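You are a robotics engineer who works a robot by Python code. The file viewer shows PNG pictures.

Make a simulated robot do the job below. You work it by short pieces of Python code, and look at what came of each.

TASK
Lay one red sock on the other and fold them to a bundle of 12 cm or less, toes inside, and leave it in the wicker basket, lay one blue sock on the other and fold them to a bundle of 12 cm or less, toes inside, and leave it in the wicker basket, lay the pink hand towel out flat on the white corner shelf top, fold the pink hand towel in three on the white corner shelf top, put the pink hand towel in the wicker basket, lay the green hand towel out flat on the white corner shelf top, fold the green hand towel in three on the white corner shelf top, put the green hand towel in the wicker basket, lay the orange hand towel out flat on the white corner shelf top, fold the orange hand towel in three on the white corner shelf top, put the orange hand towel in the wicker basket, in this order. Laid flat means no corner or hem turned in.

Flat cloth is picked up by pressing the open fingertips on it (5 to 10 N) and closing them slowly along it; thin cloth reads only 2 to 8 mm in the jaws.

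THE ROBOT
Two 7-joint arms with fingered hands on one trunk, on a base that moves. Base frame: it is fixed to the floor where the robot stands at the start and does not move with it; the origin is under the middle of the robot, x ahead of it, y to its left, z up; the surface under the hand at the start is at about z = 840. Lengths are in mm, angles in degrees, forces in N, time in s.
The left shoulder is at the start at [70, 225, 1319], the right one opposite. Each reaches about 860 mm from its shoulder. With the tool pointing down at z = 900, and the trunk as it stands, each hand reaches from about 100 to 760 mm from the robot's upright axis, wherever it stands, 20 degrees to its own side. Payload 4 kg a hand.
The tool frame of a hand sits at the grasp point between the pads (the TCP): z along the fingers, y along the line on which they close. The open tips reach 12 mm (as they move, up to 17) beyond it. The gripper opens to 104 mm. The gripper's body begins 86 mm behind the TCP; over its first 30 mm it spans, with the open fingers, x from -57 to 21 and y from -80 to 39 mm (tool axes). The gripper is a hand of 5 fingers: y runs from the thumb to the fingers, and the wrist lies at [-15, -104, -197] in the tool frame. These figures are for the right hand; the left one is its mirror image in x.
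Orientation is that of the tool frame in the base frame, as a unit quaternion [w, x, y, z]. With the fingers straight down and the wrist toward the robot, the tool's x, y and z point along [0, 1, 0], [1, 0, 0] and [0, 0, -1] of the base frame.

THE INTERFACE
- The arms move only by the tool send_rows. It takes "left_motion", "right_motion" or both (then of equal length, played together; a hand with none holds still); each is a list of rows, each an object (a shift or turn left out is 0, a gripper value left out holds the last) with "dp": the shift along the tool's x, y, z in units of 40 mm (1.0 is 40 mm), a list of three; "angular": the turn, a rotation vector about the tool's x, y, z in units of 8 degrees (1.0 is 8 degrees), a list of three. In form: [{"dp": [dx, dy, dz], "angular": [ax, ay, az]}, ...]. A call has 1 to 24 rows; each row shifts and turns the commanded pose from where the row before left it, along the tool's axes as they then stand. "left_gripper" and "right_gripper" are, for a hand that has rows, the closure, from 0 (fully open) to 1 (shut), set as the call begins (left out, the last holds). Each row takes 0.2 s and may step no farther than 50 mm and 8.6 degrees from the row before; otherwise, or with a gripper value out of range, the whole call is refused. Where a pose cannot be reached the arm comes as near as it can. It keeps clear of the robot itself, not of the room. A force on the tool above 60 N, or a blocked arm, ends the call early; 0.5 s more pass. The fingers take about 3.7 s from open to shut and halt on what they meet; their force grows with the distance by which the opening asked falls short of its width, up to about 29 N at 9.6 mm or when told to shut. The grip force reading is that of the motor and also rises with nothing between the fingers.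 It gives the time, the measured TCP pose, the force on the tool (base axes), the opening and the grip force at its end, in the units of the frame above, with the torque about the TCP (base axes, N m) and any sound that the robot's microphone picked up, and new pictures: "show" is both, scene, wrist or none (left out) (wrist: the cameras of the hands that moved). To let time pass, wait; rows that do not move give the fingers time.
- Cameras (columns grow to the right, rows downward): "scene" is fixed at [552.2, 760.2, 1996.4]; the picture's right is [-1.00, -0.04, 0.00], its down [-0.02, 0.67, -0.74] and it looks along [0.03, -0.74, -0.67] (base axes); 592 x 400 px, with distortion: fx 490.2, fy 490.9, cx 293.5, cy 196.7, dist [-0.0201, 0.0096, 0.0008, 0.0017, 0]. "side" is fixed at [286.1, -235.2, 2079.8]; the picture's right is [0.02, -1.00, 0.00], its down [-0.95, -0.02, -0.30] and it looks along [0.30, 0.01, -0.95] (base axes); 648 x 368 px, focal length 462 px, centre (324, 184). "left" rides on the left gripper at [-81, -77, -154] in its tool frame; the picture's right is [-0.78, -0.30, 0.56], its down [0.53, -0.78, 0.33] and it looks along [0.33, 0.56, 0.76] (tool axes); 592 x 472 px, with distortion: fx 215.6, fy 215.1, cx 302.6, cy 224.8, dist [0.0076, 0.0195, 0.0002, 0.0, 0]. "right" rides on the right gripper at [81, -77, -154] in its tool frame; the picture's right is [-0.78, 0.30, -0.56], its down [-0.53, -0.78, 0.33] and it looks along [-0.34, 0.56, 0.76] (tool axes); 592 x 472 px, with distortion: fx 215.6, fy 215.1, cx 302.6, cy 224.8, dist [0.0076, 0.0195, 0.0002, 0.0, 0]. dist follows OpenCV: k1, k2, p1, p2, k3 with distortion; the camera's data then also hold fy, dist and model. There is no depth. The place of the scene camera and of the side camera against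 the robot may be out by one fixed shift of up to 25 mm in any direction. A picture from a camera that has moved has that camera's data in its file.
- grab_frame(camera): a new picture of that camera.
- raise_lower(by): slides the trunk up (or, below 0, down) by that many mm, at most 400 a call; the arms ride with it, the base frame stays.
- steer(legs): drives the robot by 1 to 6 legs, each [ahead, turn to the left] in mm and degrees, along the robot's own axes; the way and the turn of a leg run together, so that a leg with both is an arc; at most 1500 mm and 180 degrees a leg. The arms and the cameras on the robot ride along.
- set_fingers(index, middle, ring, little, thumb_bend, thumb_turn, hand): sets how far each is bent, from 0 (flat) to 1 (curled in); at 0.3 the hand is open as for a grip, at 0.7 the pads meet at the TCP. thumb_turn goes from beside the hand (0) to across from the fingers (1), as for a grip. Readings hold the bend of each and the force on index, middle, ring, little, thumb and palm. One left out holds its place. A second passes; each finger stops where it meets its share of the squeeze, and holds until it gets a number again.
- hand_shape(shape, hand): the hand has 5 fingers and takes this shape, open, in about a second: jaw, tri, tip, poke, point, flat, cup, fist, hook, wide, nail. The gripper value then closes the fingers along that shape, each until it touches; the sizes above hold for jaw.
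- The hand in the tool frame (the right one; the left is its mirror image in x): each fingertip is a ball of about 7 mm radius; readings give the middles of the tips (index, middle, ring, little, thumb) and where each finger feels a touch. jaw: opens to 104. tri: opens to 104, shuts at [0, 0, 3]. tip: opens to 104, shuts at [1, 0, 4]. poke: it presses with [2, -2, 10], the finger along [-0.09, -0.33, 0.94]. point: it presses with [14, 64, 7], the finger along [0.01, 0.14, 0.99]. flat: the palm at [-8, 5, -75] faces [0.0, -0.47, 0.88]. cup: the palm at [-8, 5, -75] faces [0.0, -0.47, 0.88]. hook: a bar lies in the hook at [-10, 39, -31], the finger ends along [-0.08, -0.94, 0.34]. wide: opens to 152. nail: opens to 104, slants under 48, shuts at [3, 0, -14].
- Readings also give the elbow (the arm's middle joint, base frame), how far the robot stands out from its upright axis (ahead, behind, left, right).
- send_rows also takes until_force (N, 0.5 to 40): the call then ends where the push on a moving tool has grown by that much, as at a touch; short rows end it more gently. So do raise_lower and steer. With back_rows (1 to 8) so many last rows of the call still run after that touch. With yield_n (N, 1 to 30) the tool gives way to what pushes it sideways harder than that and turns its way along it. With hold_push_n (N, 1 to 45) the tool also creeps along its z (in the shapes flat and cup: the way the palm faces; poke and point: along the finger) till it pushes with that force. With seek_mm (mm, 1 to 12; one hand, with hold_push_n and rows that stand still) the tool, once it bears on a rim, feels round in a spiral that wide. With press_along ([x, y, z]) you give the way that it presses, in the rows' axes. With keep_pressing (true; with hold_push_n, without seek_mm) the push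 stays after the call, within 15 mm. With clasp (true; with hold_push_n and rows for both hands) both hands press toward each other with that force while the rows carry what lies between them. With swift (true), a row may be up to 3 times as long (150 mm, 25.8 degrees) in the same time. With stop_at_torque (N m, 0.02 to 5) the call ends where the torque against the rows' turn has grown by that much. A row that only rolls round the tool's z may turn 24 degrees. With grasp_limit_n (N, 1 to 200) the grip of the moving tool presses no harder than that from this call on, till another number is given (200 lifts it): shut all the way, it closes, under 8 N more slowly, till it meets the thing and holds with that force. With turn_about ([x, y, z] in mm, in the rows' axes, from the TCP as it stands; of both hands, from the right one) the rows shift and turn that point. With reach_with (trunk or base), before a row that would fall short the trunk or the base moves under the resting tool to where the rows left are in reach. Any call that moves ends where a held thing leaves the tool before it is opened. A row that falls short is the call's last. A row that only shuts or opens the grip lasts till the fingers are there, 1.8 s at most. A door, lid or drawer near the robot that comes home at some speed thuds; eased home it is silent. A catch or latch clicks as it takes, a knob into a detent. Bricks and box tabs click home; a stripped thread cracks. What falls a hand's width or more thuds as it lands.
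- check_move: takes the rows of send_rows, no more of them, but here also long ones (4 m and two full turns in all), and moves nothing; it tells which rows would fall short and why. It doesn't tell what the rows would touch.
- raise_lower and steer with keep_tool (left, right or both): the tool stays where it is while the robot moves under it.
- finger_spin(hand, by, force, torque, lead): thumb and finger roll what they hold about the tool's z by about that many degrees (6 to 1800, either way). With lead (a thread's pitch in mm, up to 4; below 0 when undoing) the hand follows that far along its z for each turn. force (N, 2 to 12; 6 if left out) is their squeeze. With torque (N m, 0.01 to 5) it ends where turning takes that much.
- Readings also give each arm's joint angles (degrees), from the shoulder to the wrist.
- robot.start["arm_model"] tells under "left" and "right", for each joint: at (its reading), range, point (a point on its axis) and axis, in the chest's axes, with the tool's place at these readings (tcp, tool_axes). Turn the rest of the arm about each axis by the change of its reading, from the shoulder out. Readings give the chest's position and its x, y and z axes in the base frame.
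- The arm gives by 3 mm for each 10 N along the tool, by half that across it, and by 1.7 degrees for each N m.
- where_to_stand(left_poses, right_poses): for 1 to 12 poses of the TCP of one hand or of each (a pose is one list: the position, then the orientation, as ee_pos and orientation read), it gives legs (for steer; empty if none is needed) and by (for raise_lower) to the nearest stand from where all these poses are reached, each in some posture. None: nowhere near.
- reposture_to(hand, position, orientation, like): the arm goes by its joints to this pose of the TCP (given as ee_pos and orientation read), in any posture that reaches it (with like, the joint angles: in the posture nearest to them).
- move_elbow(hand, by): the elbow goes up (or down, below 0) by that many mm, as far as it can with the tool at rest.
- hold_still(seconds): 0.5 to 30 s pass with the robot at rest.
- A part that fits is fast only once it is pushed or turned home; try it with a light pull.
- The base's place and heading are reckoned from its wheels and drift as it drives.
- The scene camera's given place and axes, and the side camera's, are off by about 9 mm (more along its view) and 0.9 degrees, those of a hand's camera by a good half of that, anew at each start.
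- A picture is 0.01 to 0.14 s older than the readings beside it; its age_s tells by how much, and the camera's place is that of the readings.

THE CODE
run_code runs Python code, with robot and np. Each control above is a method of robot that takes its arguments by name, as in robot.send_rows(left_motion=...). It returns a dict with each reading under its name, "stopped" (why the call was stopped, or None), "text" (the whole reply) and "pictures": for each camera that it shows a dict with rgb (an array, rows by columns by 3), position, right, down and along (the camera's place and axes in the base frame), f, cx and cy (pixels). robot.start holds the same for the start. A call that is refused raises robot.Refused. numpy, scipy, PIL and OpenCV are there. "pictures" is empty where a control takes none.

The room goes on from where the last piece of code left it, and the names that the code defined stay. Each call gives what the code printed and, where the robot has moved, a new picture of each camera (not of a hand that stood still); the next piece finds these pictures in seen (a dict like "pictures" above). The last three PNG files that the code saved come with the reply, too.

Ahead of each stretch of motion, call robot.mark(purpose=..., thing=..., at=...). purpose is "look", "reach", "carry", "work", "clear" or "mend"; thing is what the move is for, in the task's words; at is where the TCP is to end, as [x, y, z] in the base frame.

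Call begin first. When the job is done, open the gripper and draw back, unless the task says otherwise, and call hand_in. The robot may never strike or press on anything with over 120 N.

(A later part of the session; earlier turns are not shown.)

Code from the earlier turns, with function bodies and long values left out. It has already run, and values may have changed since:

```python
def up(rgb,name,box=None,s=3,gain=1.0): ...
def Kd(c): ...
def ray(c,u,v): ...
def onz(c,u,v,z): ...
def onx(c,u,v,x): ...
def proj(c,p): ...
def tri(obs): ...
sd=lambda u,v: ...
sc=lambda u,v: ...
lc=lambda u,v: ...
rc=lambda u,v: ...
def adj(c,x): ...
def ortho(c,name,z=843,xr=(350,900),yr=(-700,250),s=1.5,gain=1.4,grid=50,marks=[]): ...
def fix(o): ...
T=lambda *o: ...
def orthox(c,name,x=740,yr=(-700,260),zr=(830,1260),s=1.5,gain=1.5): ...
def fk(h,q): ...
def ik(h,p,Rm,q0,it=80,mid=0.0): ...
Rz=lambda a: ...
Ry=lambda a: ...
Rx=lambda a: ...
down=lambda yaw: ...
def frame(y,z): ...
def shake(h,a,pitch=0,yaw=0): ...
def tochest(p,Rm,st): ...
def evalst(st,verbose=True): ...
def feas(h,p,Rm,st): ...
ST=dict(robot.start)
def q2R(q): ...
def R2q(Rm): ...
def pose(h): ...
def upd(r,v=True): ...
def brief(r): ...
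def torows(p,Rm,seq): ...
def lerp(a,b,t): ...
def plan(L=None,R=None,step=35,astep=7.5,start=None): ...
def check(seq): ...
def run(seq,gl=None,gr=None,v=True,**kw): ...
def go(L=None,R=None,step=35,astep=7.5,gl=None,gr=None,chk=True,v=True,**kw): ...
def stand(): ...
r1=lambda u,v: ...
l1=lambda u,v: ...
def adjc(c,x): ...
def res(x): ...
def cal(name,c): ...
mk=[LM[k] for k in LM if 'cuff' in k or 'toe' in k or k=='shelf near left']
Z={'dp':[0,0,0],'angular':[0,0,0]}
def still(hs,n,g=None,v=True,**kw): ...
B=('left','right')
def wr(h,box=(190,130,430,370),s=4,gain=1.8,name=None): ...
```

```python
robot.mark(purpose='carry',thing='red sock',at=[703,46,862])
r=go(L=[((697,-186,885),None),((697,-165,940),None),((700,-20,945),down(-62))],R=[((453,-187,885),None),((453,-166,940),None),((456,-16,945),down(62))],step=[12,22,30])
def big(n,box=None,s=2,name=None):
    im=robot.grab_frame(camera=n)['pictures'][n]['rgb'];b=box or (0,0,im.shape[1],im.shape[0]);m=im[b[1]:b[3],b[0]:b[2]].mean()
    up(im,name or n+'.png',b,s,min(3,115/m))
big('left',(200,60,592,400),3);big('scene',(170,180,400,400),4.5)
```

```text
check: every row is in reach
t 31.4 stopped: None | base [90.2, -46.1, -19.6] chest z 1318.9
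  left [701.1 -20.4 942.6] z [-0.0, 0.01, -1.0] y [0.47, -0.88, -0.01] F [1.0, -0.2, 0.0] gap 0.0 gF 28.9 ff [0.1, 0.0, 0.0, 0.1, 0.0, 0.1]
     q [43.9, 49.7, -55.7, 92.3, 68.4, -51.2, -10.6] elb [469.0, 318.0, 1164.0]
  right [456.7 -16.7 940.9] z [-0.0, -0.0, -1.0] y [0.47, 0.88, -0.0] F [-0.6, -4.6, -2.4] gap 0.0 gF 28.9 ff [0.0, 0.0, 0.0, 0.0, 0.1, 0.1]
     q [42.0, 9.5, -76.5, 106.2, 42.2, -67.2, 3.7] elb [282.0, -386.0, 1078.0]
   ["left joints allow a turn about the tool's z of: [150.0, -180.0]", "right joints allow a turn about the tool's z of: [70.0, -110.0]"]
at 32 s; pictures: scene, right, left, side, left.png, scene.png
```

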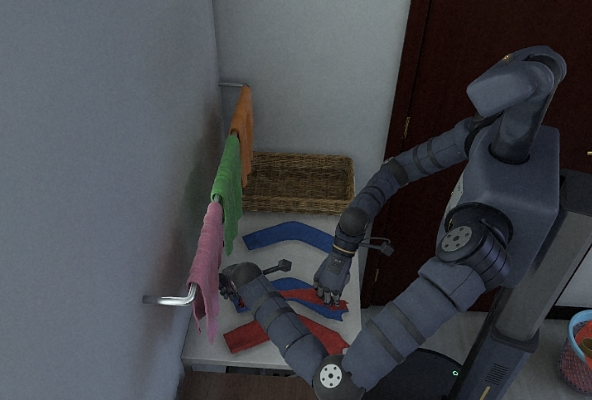

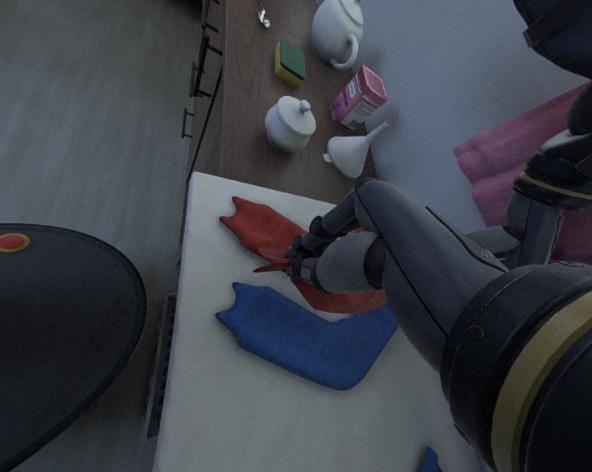

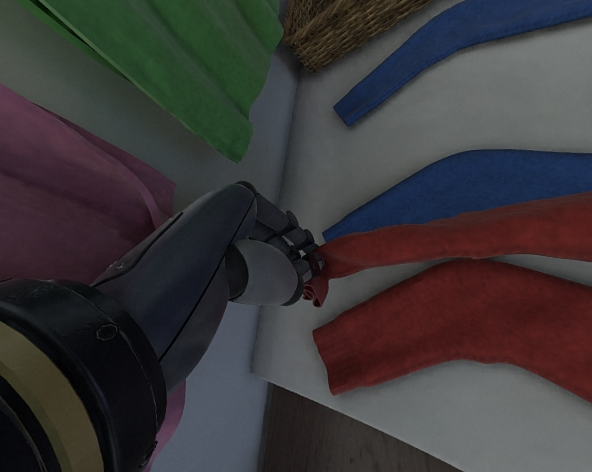

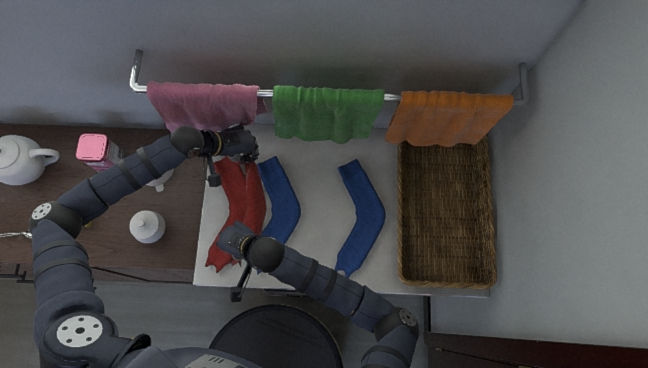

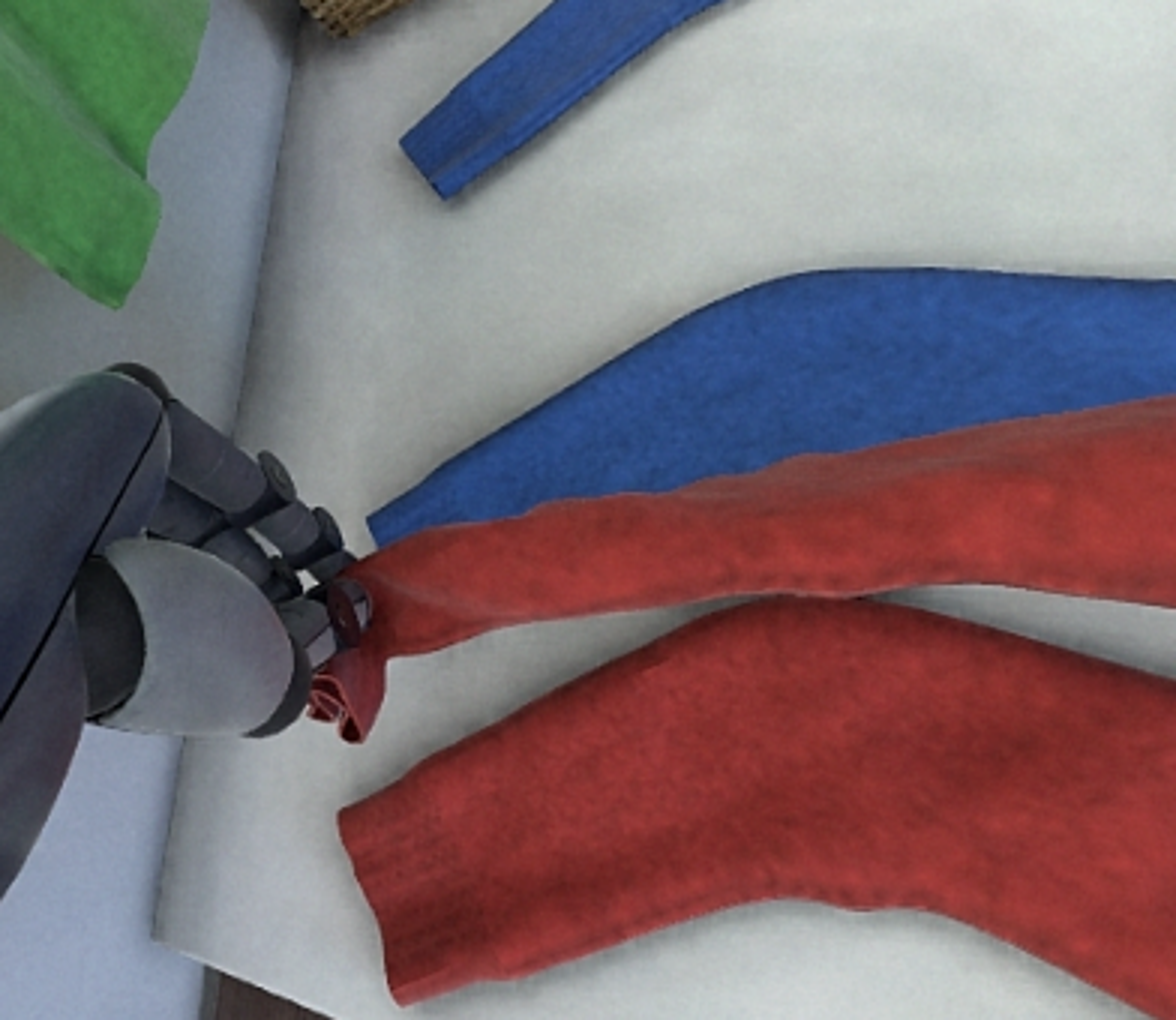

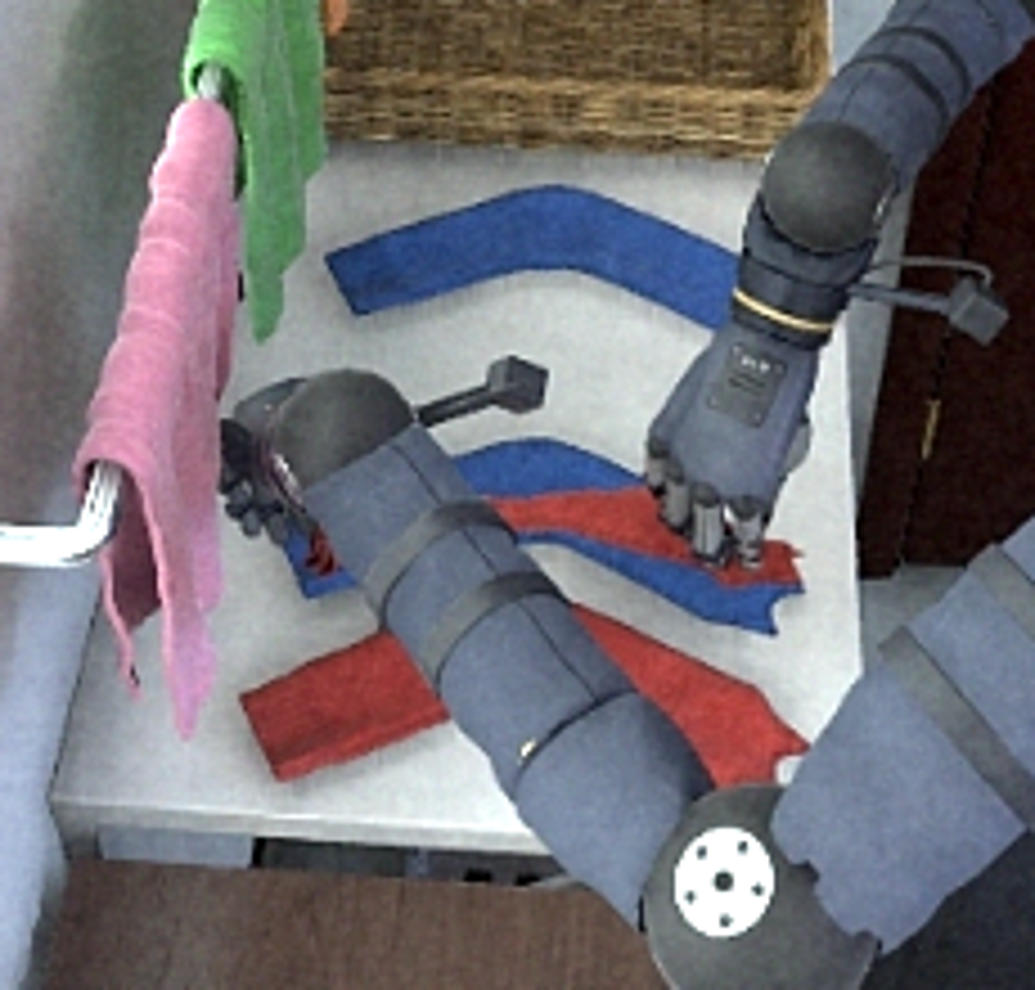

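```python
def pic(n): return cal(n,robot.grab_frame(camera=n)['pictures'][n])
cr=pic('right');cs=pic('side')
for z in (860,875,890,905): print(z,onz(cr,338,315,z),onz(cs,265.5,212,z))
big('right',(200,170,420,400),4.5);big('side',(190,120,320,290),6)
```

```text
860 [566.  -74.8 860. ] [576.9 -69.6 860. ]
875 [552.5 -73.4 875. ] [573.2 -71.7 875. ]
890 [539. -72. 890.] [569.5 -73.7 890. ]
905 [525.4 -70.6 905. ] [565.8 -75.8 905. ]
at 32 s; pictures: right.png, side.png
```

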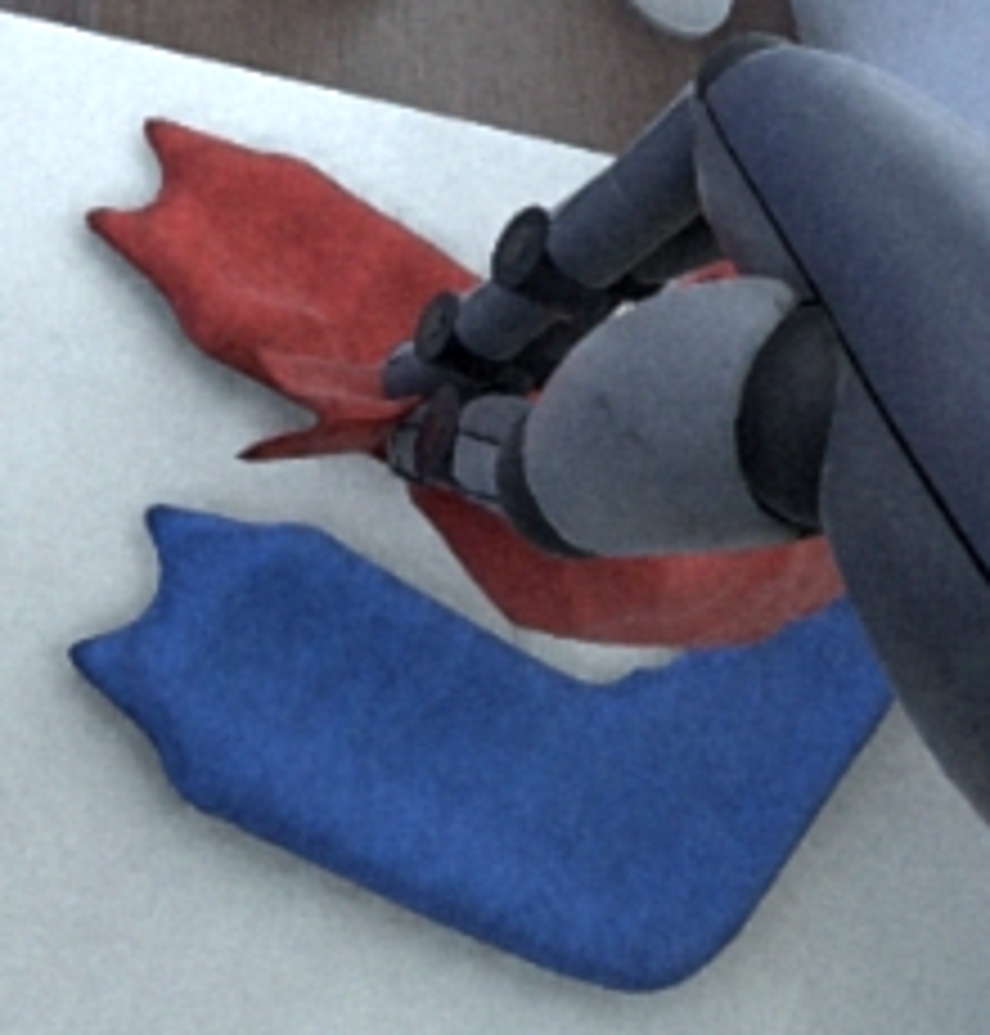

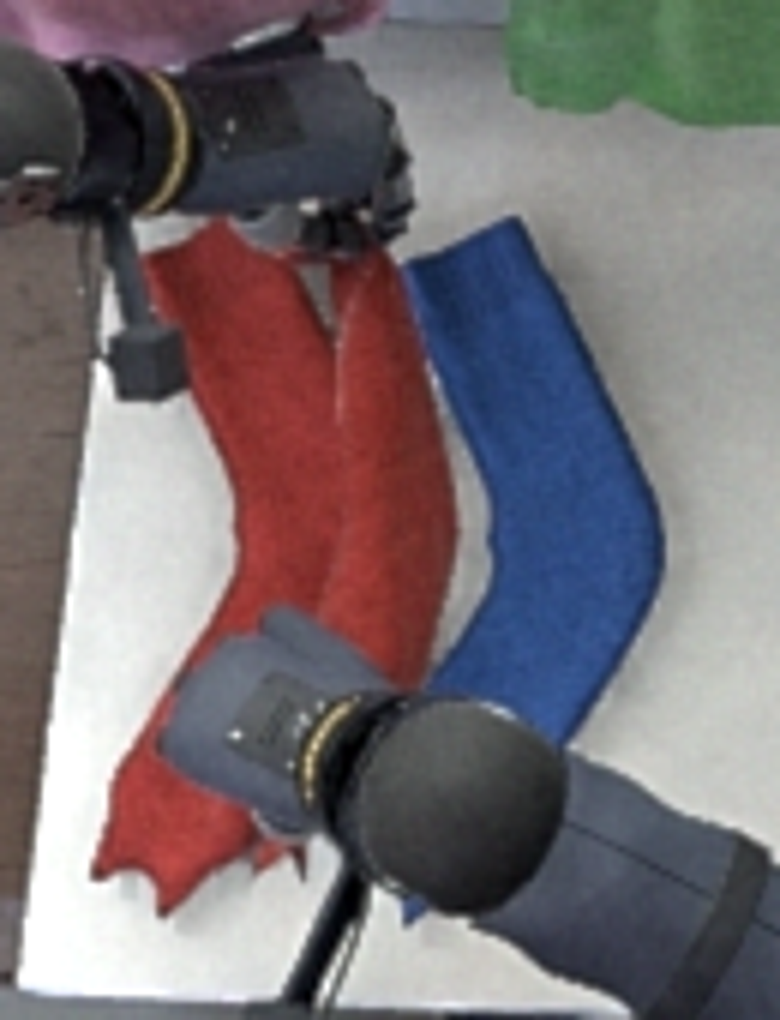

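```python
r=go(L=[((701,2,918),None),((702,24,900),None),((703,39,881),None),((703,46,863),None)],R=[((457,7,918),None),((457,29,900),None),((458,45,881),None),((458,52,862),None)],step=14)
robot.mark(purpose='clear',thing='red sock',at=[640,-40,980])
r=still(B,5,.55,v=False)
r=go(L=[((700,46,900),None),((660,0,975),down(-66))],R=[((456,52,900),None),((440,35,935),down(63))],step=[15,28])
ortho(pic('left'),'o1.png',z=848,xr=(360,800),yr=(-200,150),s=2.4,gain=2,marks=mk)
big('right',(150,120,420,400),4)
```

```text
check: every row is in reach
t 35.0 stopped: None | base [90.2, -46.1, -19.6] chest z 1318.9
  left [702.4  46.9 863.1] z [-0.0, 0.01, -1.0] y [0.47, -0.88, -0.01] F [2.0, 2.3, -0.3] gap 0.0 gF 28.9 ff [0.0, 0.0, 0.1, 0.0, 0.0, 0.0]
     q [35.0, 52.6, -54.9, 83.4, 77.2, -40.9, -27.1] elb [442.0, 339.0, 1151.0]
  right [457.7  51.9 862.4] z [-0.0, 0.0, -1.0] y [0.47, 0.88, 0.0] F [1.1, -2.8, -2.4] gap 0.0 gF 29.4 ff [0.0, 0.0, 0.0, 0.0, 0.0, 0.0]
     q [35.8, -0.7, -82.1, 88.8, 34.4, -57.1, 2.2] elb [275.0, -321.0, 1053.0]
   ["left joints allow a turn about the tool's z of: [130.0, -160.0]", "right joints allow a turn about the tool's z of: [40.0, -60.0]"]
check: every row is in reach
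t 39.0 stopped: None | base [90.2, -46.1, -19.6] chest z 1319.2
  left [659.2  -0.3 975.5] z [0.0, 0.01, -1.0] y [0.41, -0.91, -0.0] F [1.1, 0.3, 0.6] gap 47.6 gF 0.0 ff [0.1, 0.0, 0.0, 0.0, 0.0, 0.1]
     q [41.3, 57.4, -53.1, 104.4, 70.2, -53.3, -9.1] elb [451.0, 354.0, 1183.0]
  right [440.   34.6 934.7] z [-0.0, -0.0, -1.0] y [0.46, 0.89, -0.0] F [-1.4, -1.1, -1.9] gap 47.6 gF 0.0 ff [0.1, 0.0, 0.0, 0.0, 0.0, 0.0]
     q [40.3, 2.3, -80.0, 102.9, 37.0, -68.0, 7.3] elb [289.0, -345.0, 1069.0]
   ["left joints allow a turn about the tool's z of: [170.0, -100.0]", "right joints allow a turn about the tool's z of: [50.0, -90.0]"]
at 41 s; pictures: scene, right, left, side, o1.png, right.png
```

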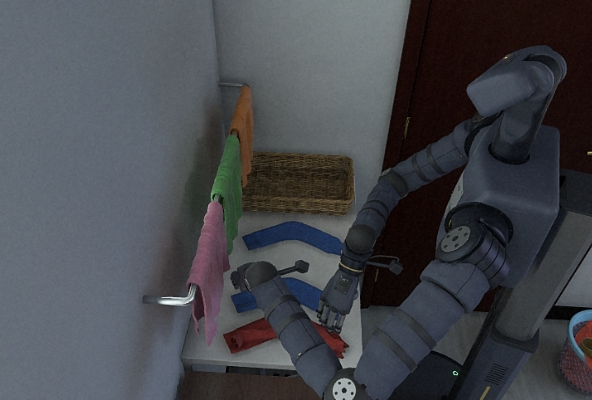

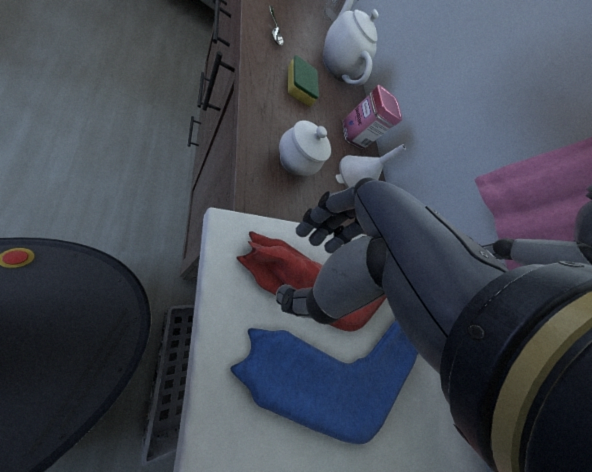

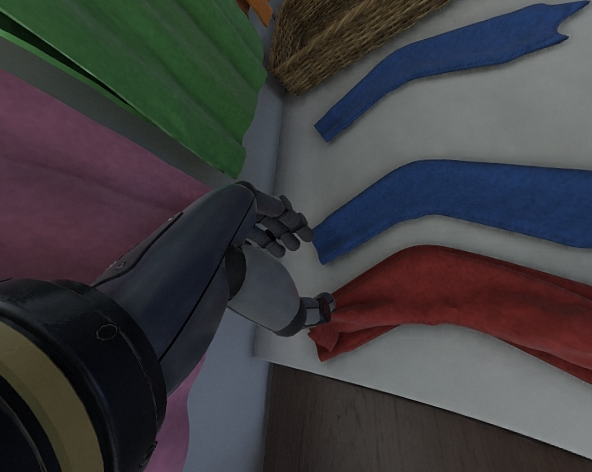

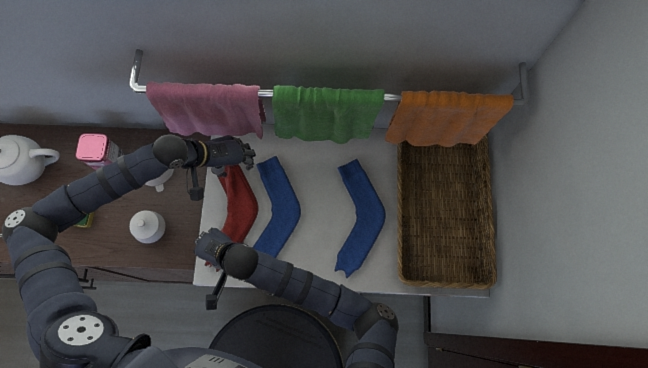

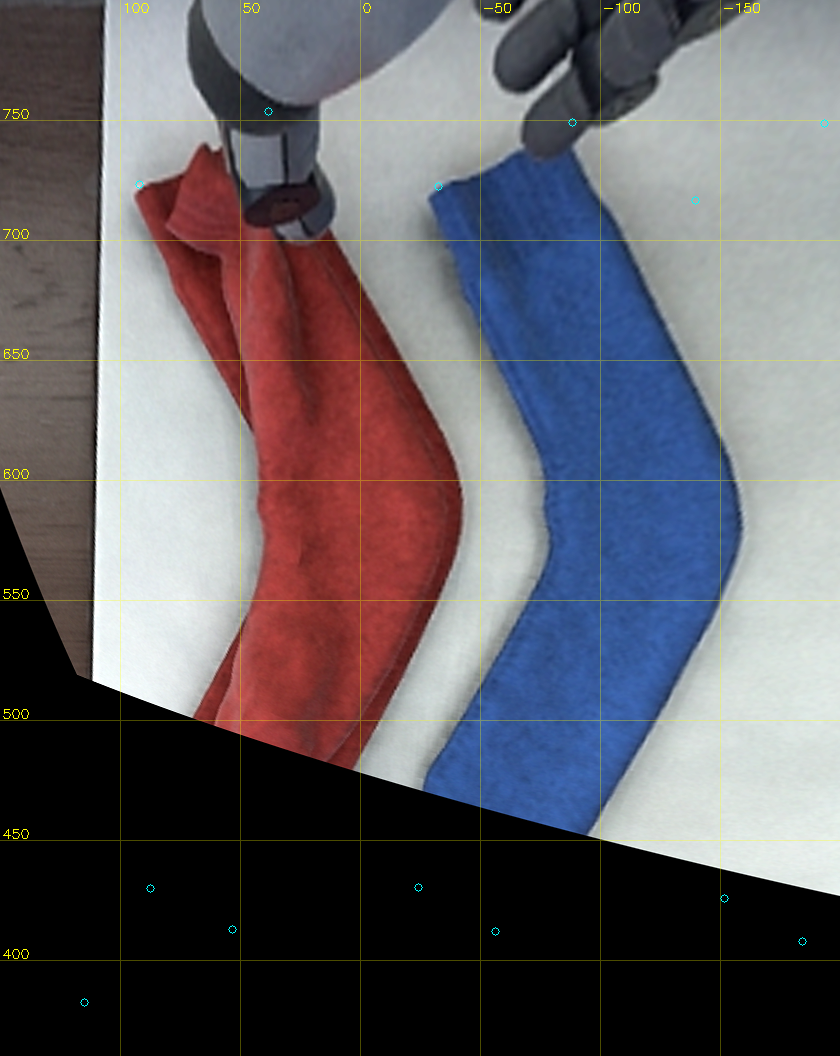

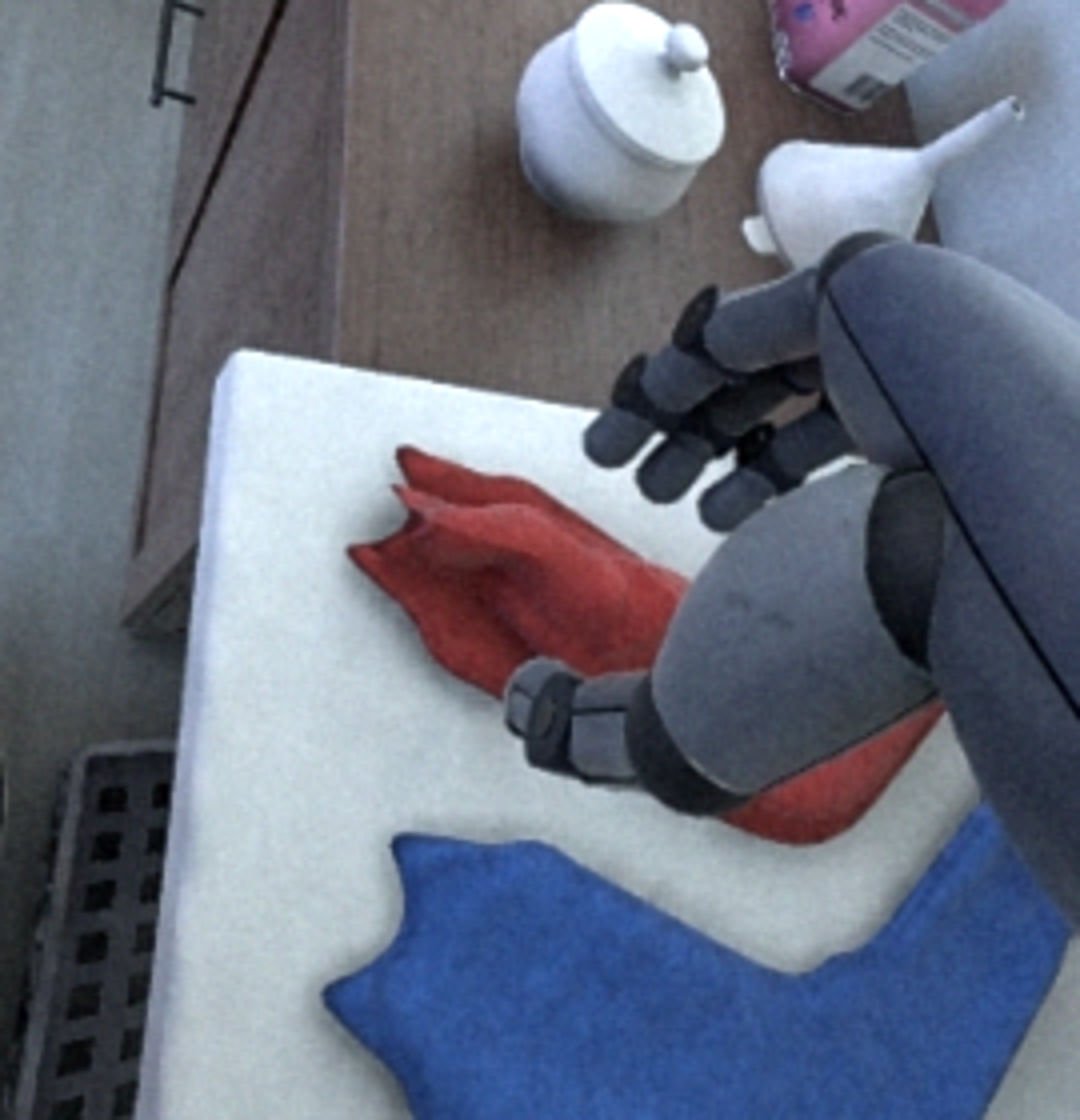

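```python
robot.mark(purpose='reach',thing='red socks',at=[454,53,856])
r=go(L=[((610,40,975),down(-78)),((470,55,925),down(-112)),((454,53,872),down(-117))],R=[((445,-110,965),down(60)),((470,-215,965),down(55)),((470,-225,965),down(55))],step=[36,32,20])
r=still(['left'],12,None,hold_push_n=6)
wr('left');big('right',(120,0,400,280),4)
```

```text
check: every row is in reach
t 44.2 stopped: None | base [90.2, -46.1, -19.6] chest z 1320.2
  left [454.2  52.9 871.4] z [-0.0, -0.01, -1.0] y [-0.46, -0.89, 0.01] F [-0.9, -1.3, -0.5] gap 47.6 gF 0.0 ff [0.1, 0.0, 0.0, 0.0, 0.0, 0.0]
     q [22.8, 66.1, -61.2, 114.8, 89.6, -49.7, -68.4] elb [395.0, 401.0, 1186.0]
  right [ 470.6 -224.4  964.5] z [0.0, 0.0, -1.0] y [0.57, 0.82, 0.0] F [-1.0, -0.4, -1.7] gap 47.6 gF 0.1 ff [0.0, 0.0, 0.0, 0.0, 0.0, 0.0]
     q [43.5, 39.8, -64.5, 115.1, 62.7, -60.7, -11.1] elb [195.0, -528.0, 1134.0]
   ["left joints allow a turn about the tool's z of: [200.0, -190.0]", "right joints allow a turn about the tool's z of: [110.0, -180.0]"]
t 47.0 stopped: None | base [90.2, -46.1, -19.6] chest z 1320.3
  left [454.3  52.  852.4] z [0.0, -0.01, -1.0] y [-0.46, -0.89, 0.01] F [0.0, -0.4, 9.4] gap 47.8 gF 0.1 ff [0.0, 0.1, 0.0, 0.0, 0.1, 0.0]
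     q [21.7, 64.2, -61.9, 111.9, 88.9, -48.5, -70.4] elb [394.0, 396.0, 1176.0]
  right [ 470.3 -224.4  964.3] z [-0.0, 0.0, -1.0] y [0.57, 0.82, 0.0] F [-1.1, -0.4, -1.6] gap 47.6 gF 0.1 ff [0.0, 0.0, 0.0, 0.0, 0.0, 0.0]
     q [43.5, 39.8, -64.5, 115.0, 62.7, -60.7, -11.2] elb [195.0, -527.0, 1134.0]
   ["left joints allow a turn about the tool's z of: [200.0, -190.0]"]
at 47 s; pictures: scene, right, left, side, left.png, right.png
```

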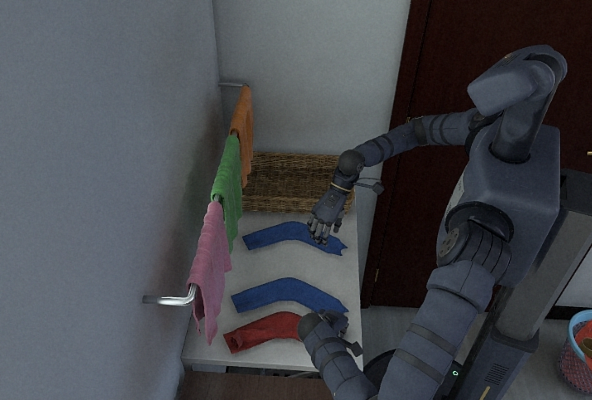

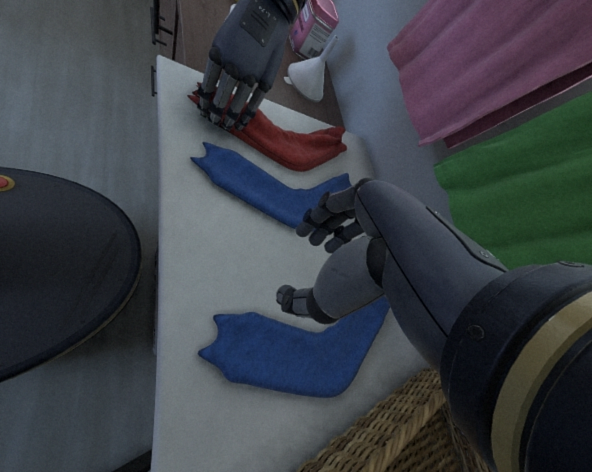

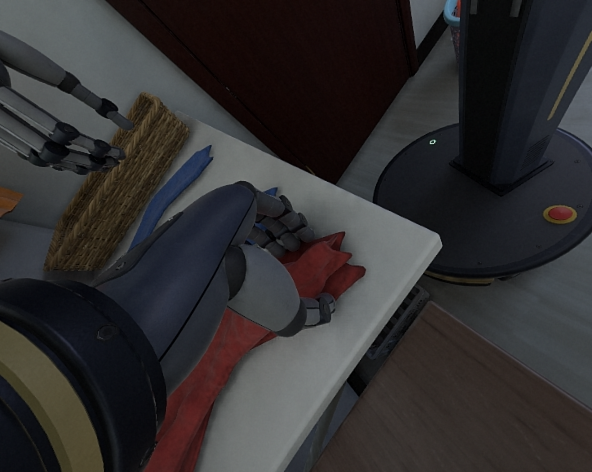

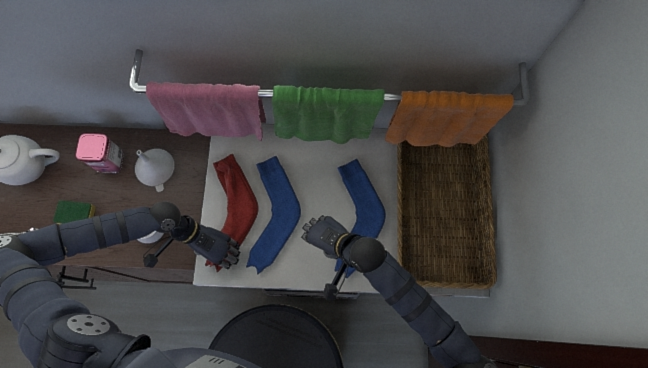

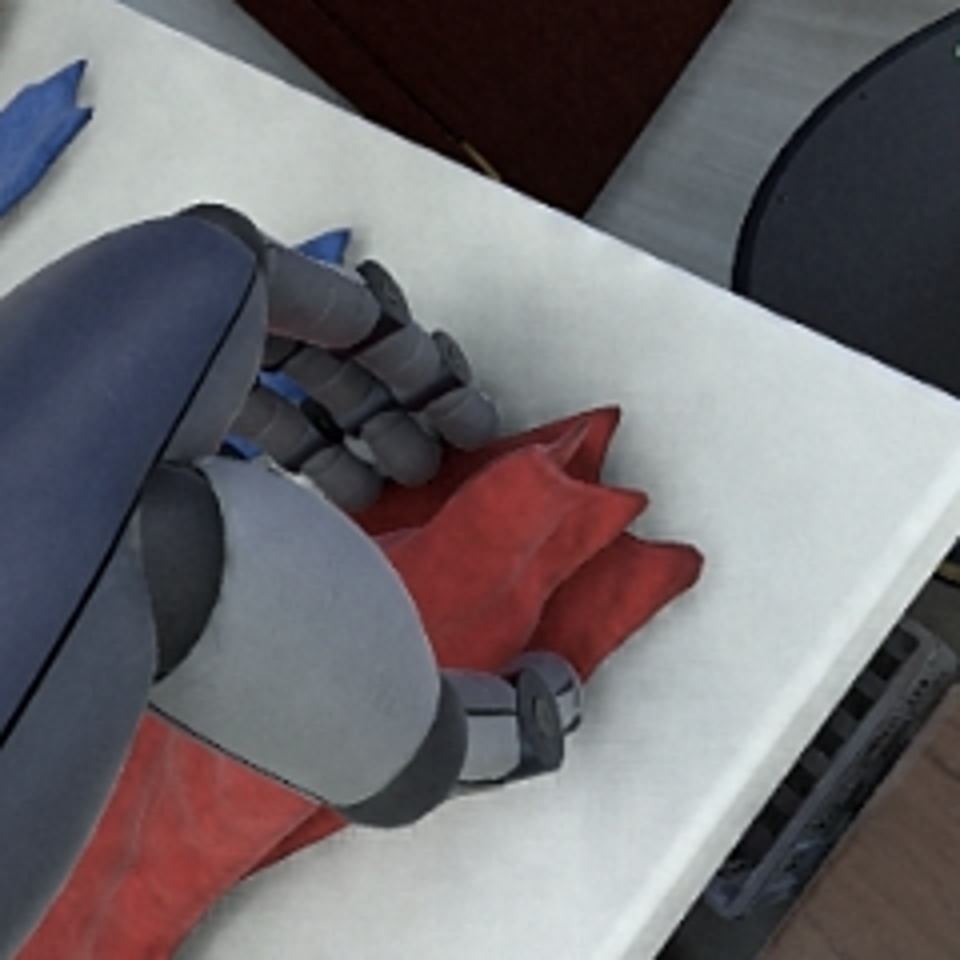

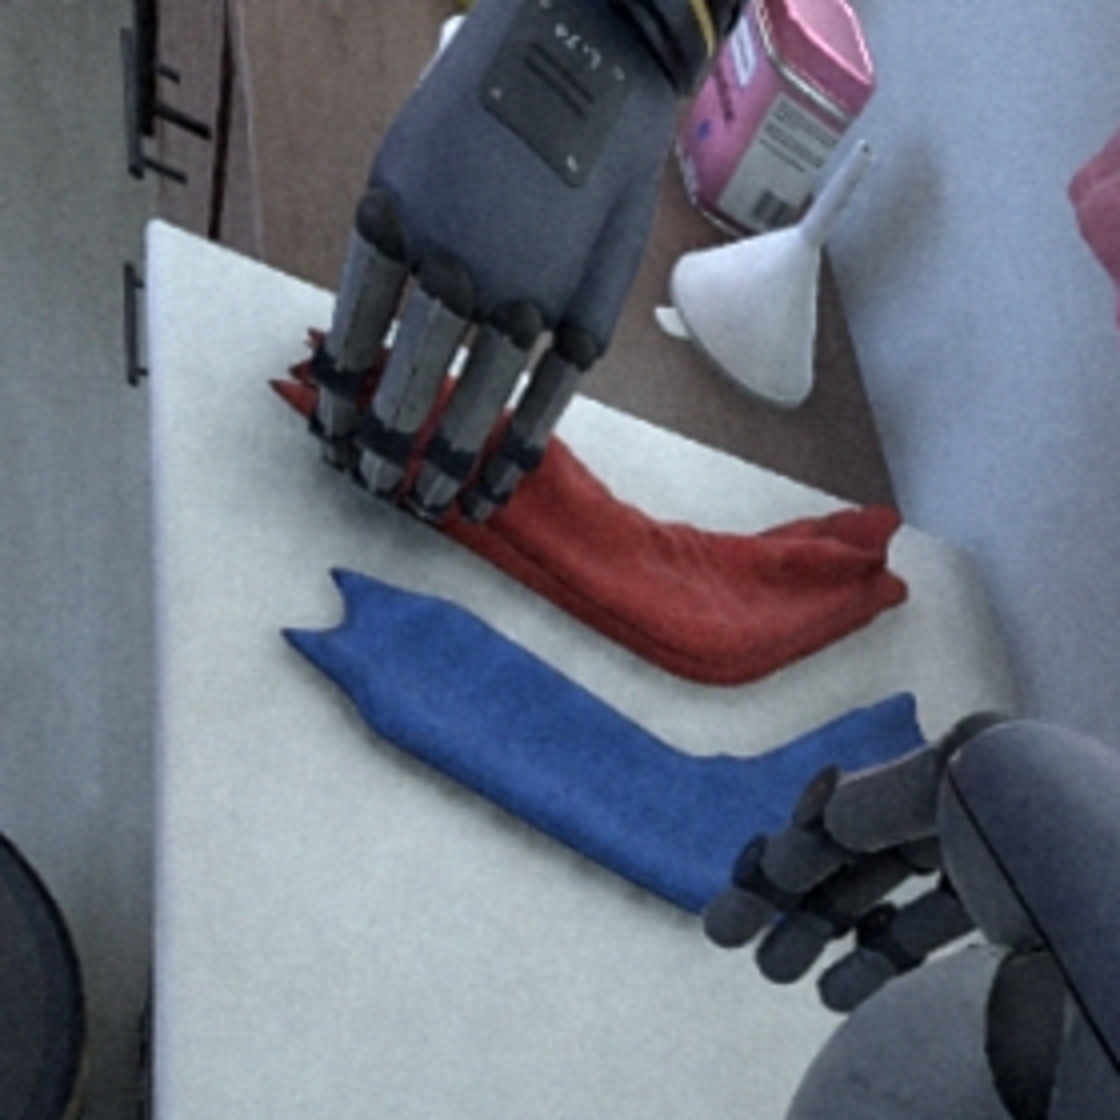

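```python
r=still(['left'],11,1.0,hold_push_n=6)
print(ST['left_fingertips'])
robot.mark(purpose='work',thing='red socks',at=[690,42,880])
r=go(L=[((460,52,885),None),((490,51,930),down(-112)),((540,49,958),down(-100))],step=[12,20,22])
wr('left');big('right',(140,0,400,240),4.5)
```

```text
t 51.6 stopped: None | base [90.2, -46.1, -19.6] chest z 1320.2
  left [454.8  52.5 853.1] z [-0.0, -0.01, -1.0] y [-0.46, -0.89, 0.01] F [0.2, -0.2, 6.2] gap 0.0 gF 28.8 ff [0.0, 0.1, 0.0, 0.0, 0.0, 0.0]
     q [21.8, 64.3, -61.8, 112.0, 88.9, -48.7, -70.2] elb [394.0, 396.0, 1176.0]
  right [ 470.6 -224.2  964.3] z [-0.0, 0.0, -1.0] y [0.57, 0.82, 0.0] F [-1.4, -0.7, -1.6] gap 47.6 gF 0.2 ff [0.0, 0.0, 0.0, 0.0, 0.0, 0.1]
     q [43.5, 39.8, -64.5, 115.0, 62.7, -60.7, -11.1] elb [195.0, -528.0, 1134.0]
   ["left joints allow a turn about the tool's z of: [200.0, -190.0]"]
[[-7.2, 3.3, 4.1], [12.8, 4.5, 4.3], [26.5, 0.1, 0.4], [41.7, 1.7, -11.9], [0.2, -10.8, 4.4]]
check: every row is in reach
t 53.9 stopped: None | base [90.2, -46.1, -19.6] chest z 1320.2
  left [540.1  49.  956.5] z [0.0, 0.0, -1.0] y [-0.18, -0.98, -0.0] F [1.1, 1.9, 0.6] gap 0.0 gF 29.2 ff [0.1, 0.1, 0.1, 0.0, 0.1, 0.0]
     q [31.2, 69.5, -52.9, 115.0, 93.6, -53.6, -51.0] elb [408.0, 405.0, 1215.0]
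  right [ 470.9 -224.2  964.2] z [-0.0, 0.0, -1.0] y [0.57, 0.82, 0.0] F [-1.4, -0.8, -1.7] gap 47.6 gF 0.0 ff [0.0, 0.1, 0.1, 0.1, 0.1, 0.0]
     q [43.5, 39.8, -64.5, 115.0, 62.7, -60.7, -11.1] elb [195.0, -528.0, 1134.0]
   ["left joints allow a turn about the tool's z of: [170.0, -130.0]"]
at 54 s; pictures: scene, left, side, left.png, right.png
```

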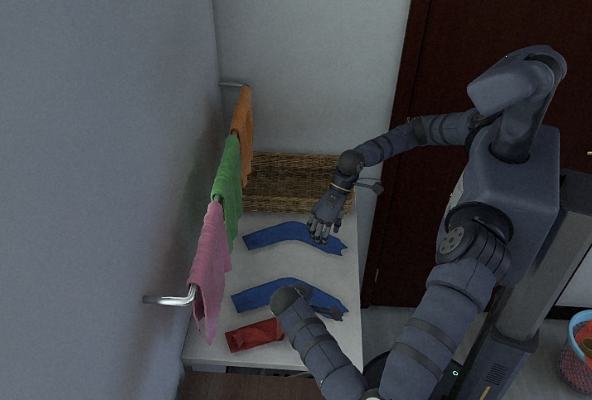

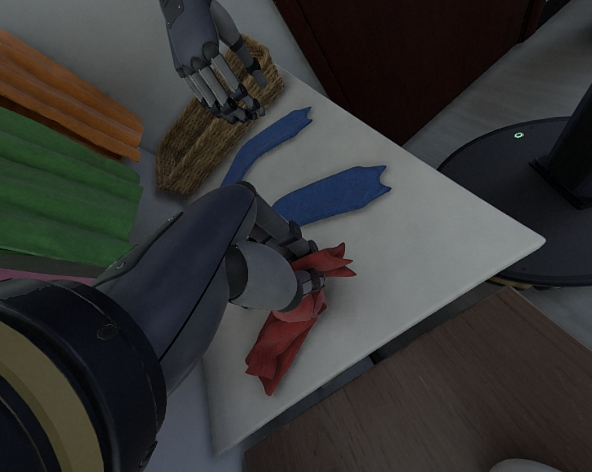

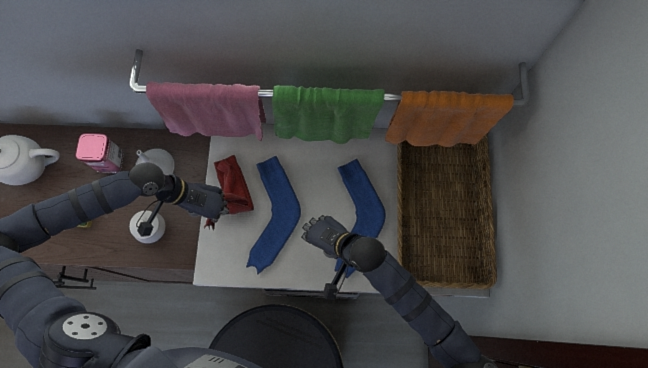

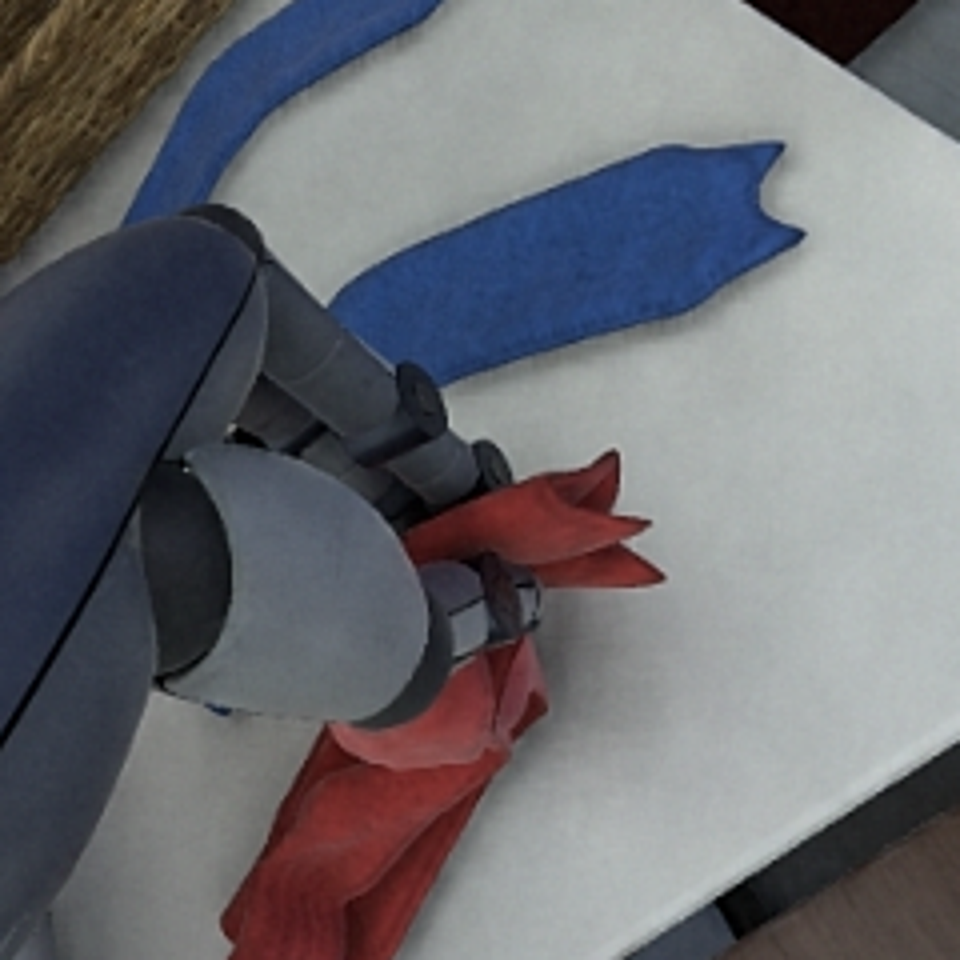

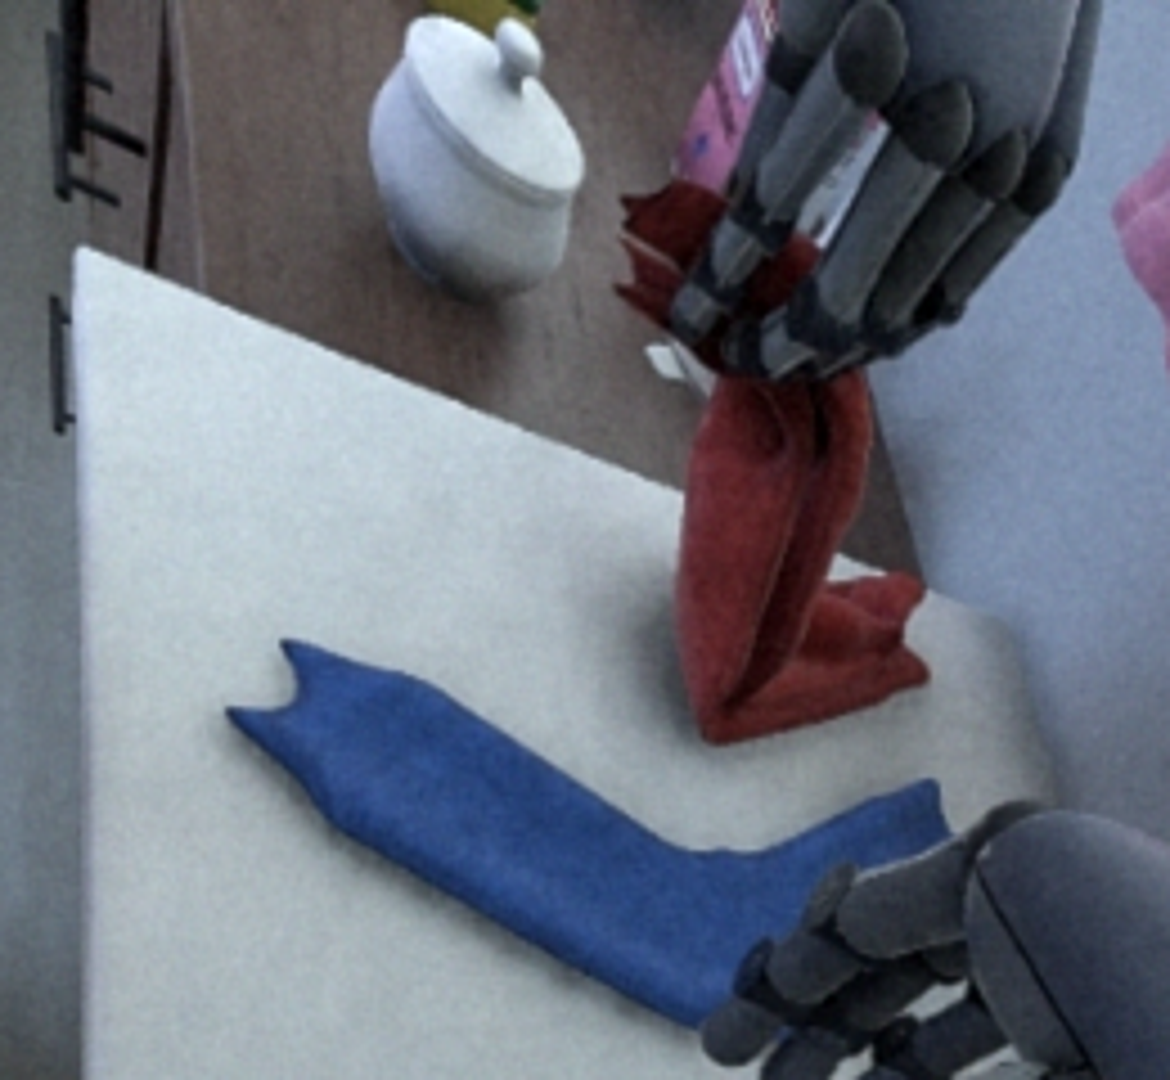

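```python
r=go(L=[((592,47,963),down(-90)),((636,44,943),Ry(5)@down(-79)),((669,42,912),Ry(10)@down(-70)),((686,41,882),Ry(14)@down(-65))],step=20)
wr('left',(230,130,530,400),3.5);big('right',(220,40,400,200),6.5)
```

```text
check: every row is in reach
t 56.7 stopped: None | base [90.2, -46.1, -19.6] chest z 1320.3
  left [685.8  41.4 881.5] z [-0.24, 0.0, -0.97] y [0.41, -0.91, -0.1] F [1.7, 1.7, -0.2] gap 0.0 gF 28.9 ff [0.0, 0.0, 0.0, 0.1, 0.0, 0.0]
     q [40.4, 49.6, -54.7, 76.4, 89.8, -56.2, -32.4] elb [461.0, 320.0, 1155.0]
  right [ 471.1 -224.3  964.1] z [-0.0, 0.0, -1.0] y [0.57, 0.82, -0.0] F [-1.4, -0.7, -1.6] gap 47.6 gF 0.2 ff [0.0, 0.1, 0.0, 0.0, 0.0, 0.1]
     q [43.5, 39.8, -64.5, 115.0, 62.7, -60.7, -11.1] elb [195.0, -527.0, 1134.0]
   ["left joints allow a turn about the tool's z of: [70.0, -190.0]"]
at 57 s; pictures: scene, left, side, left.png, right.png
```

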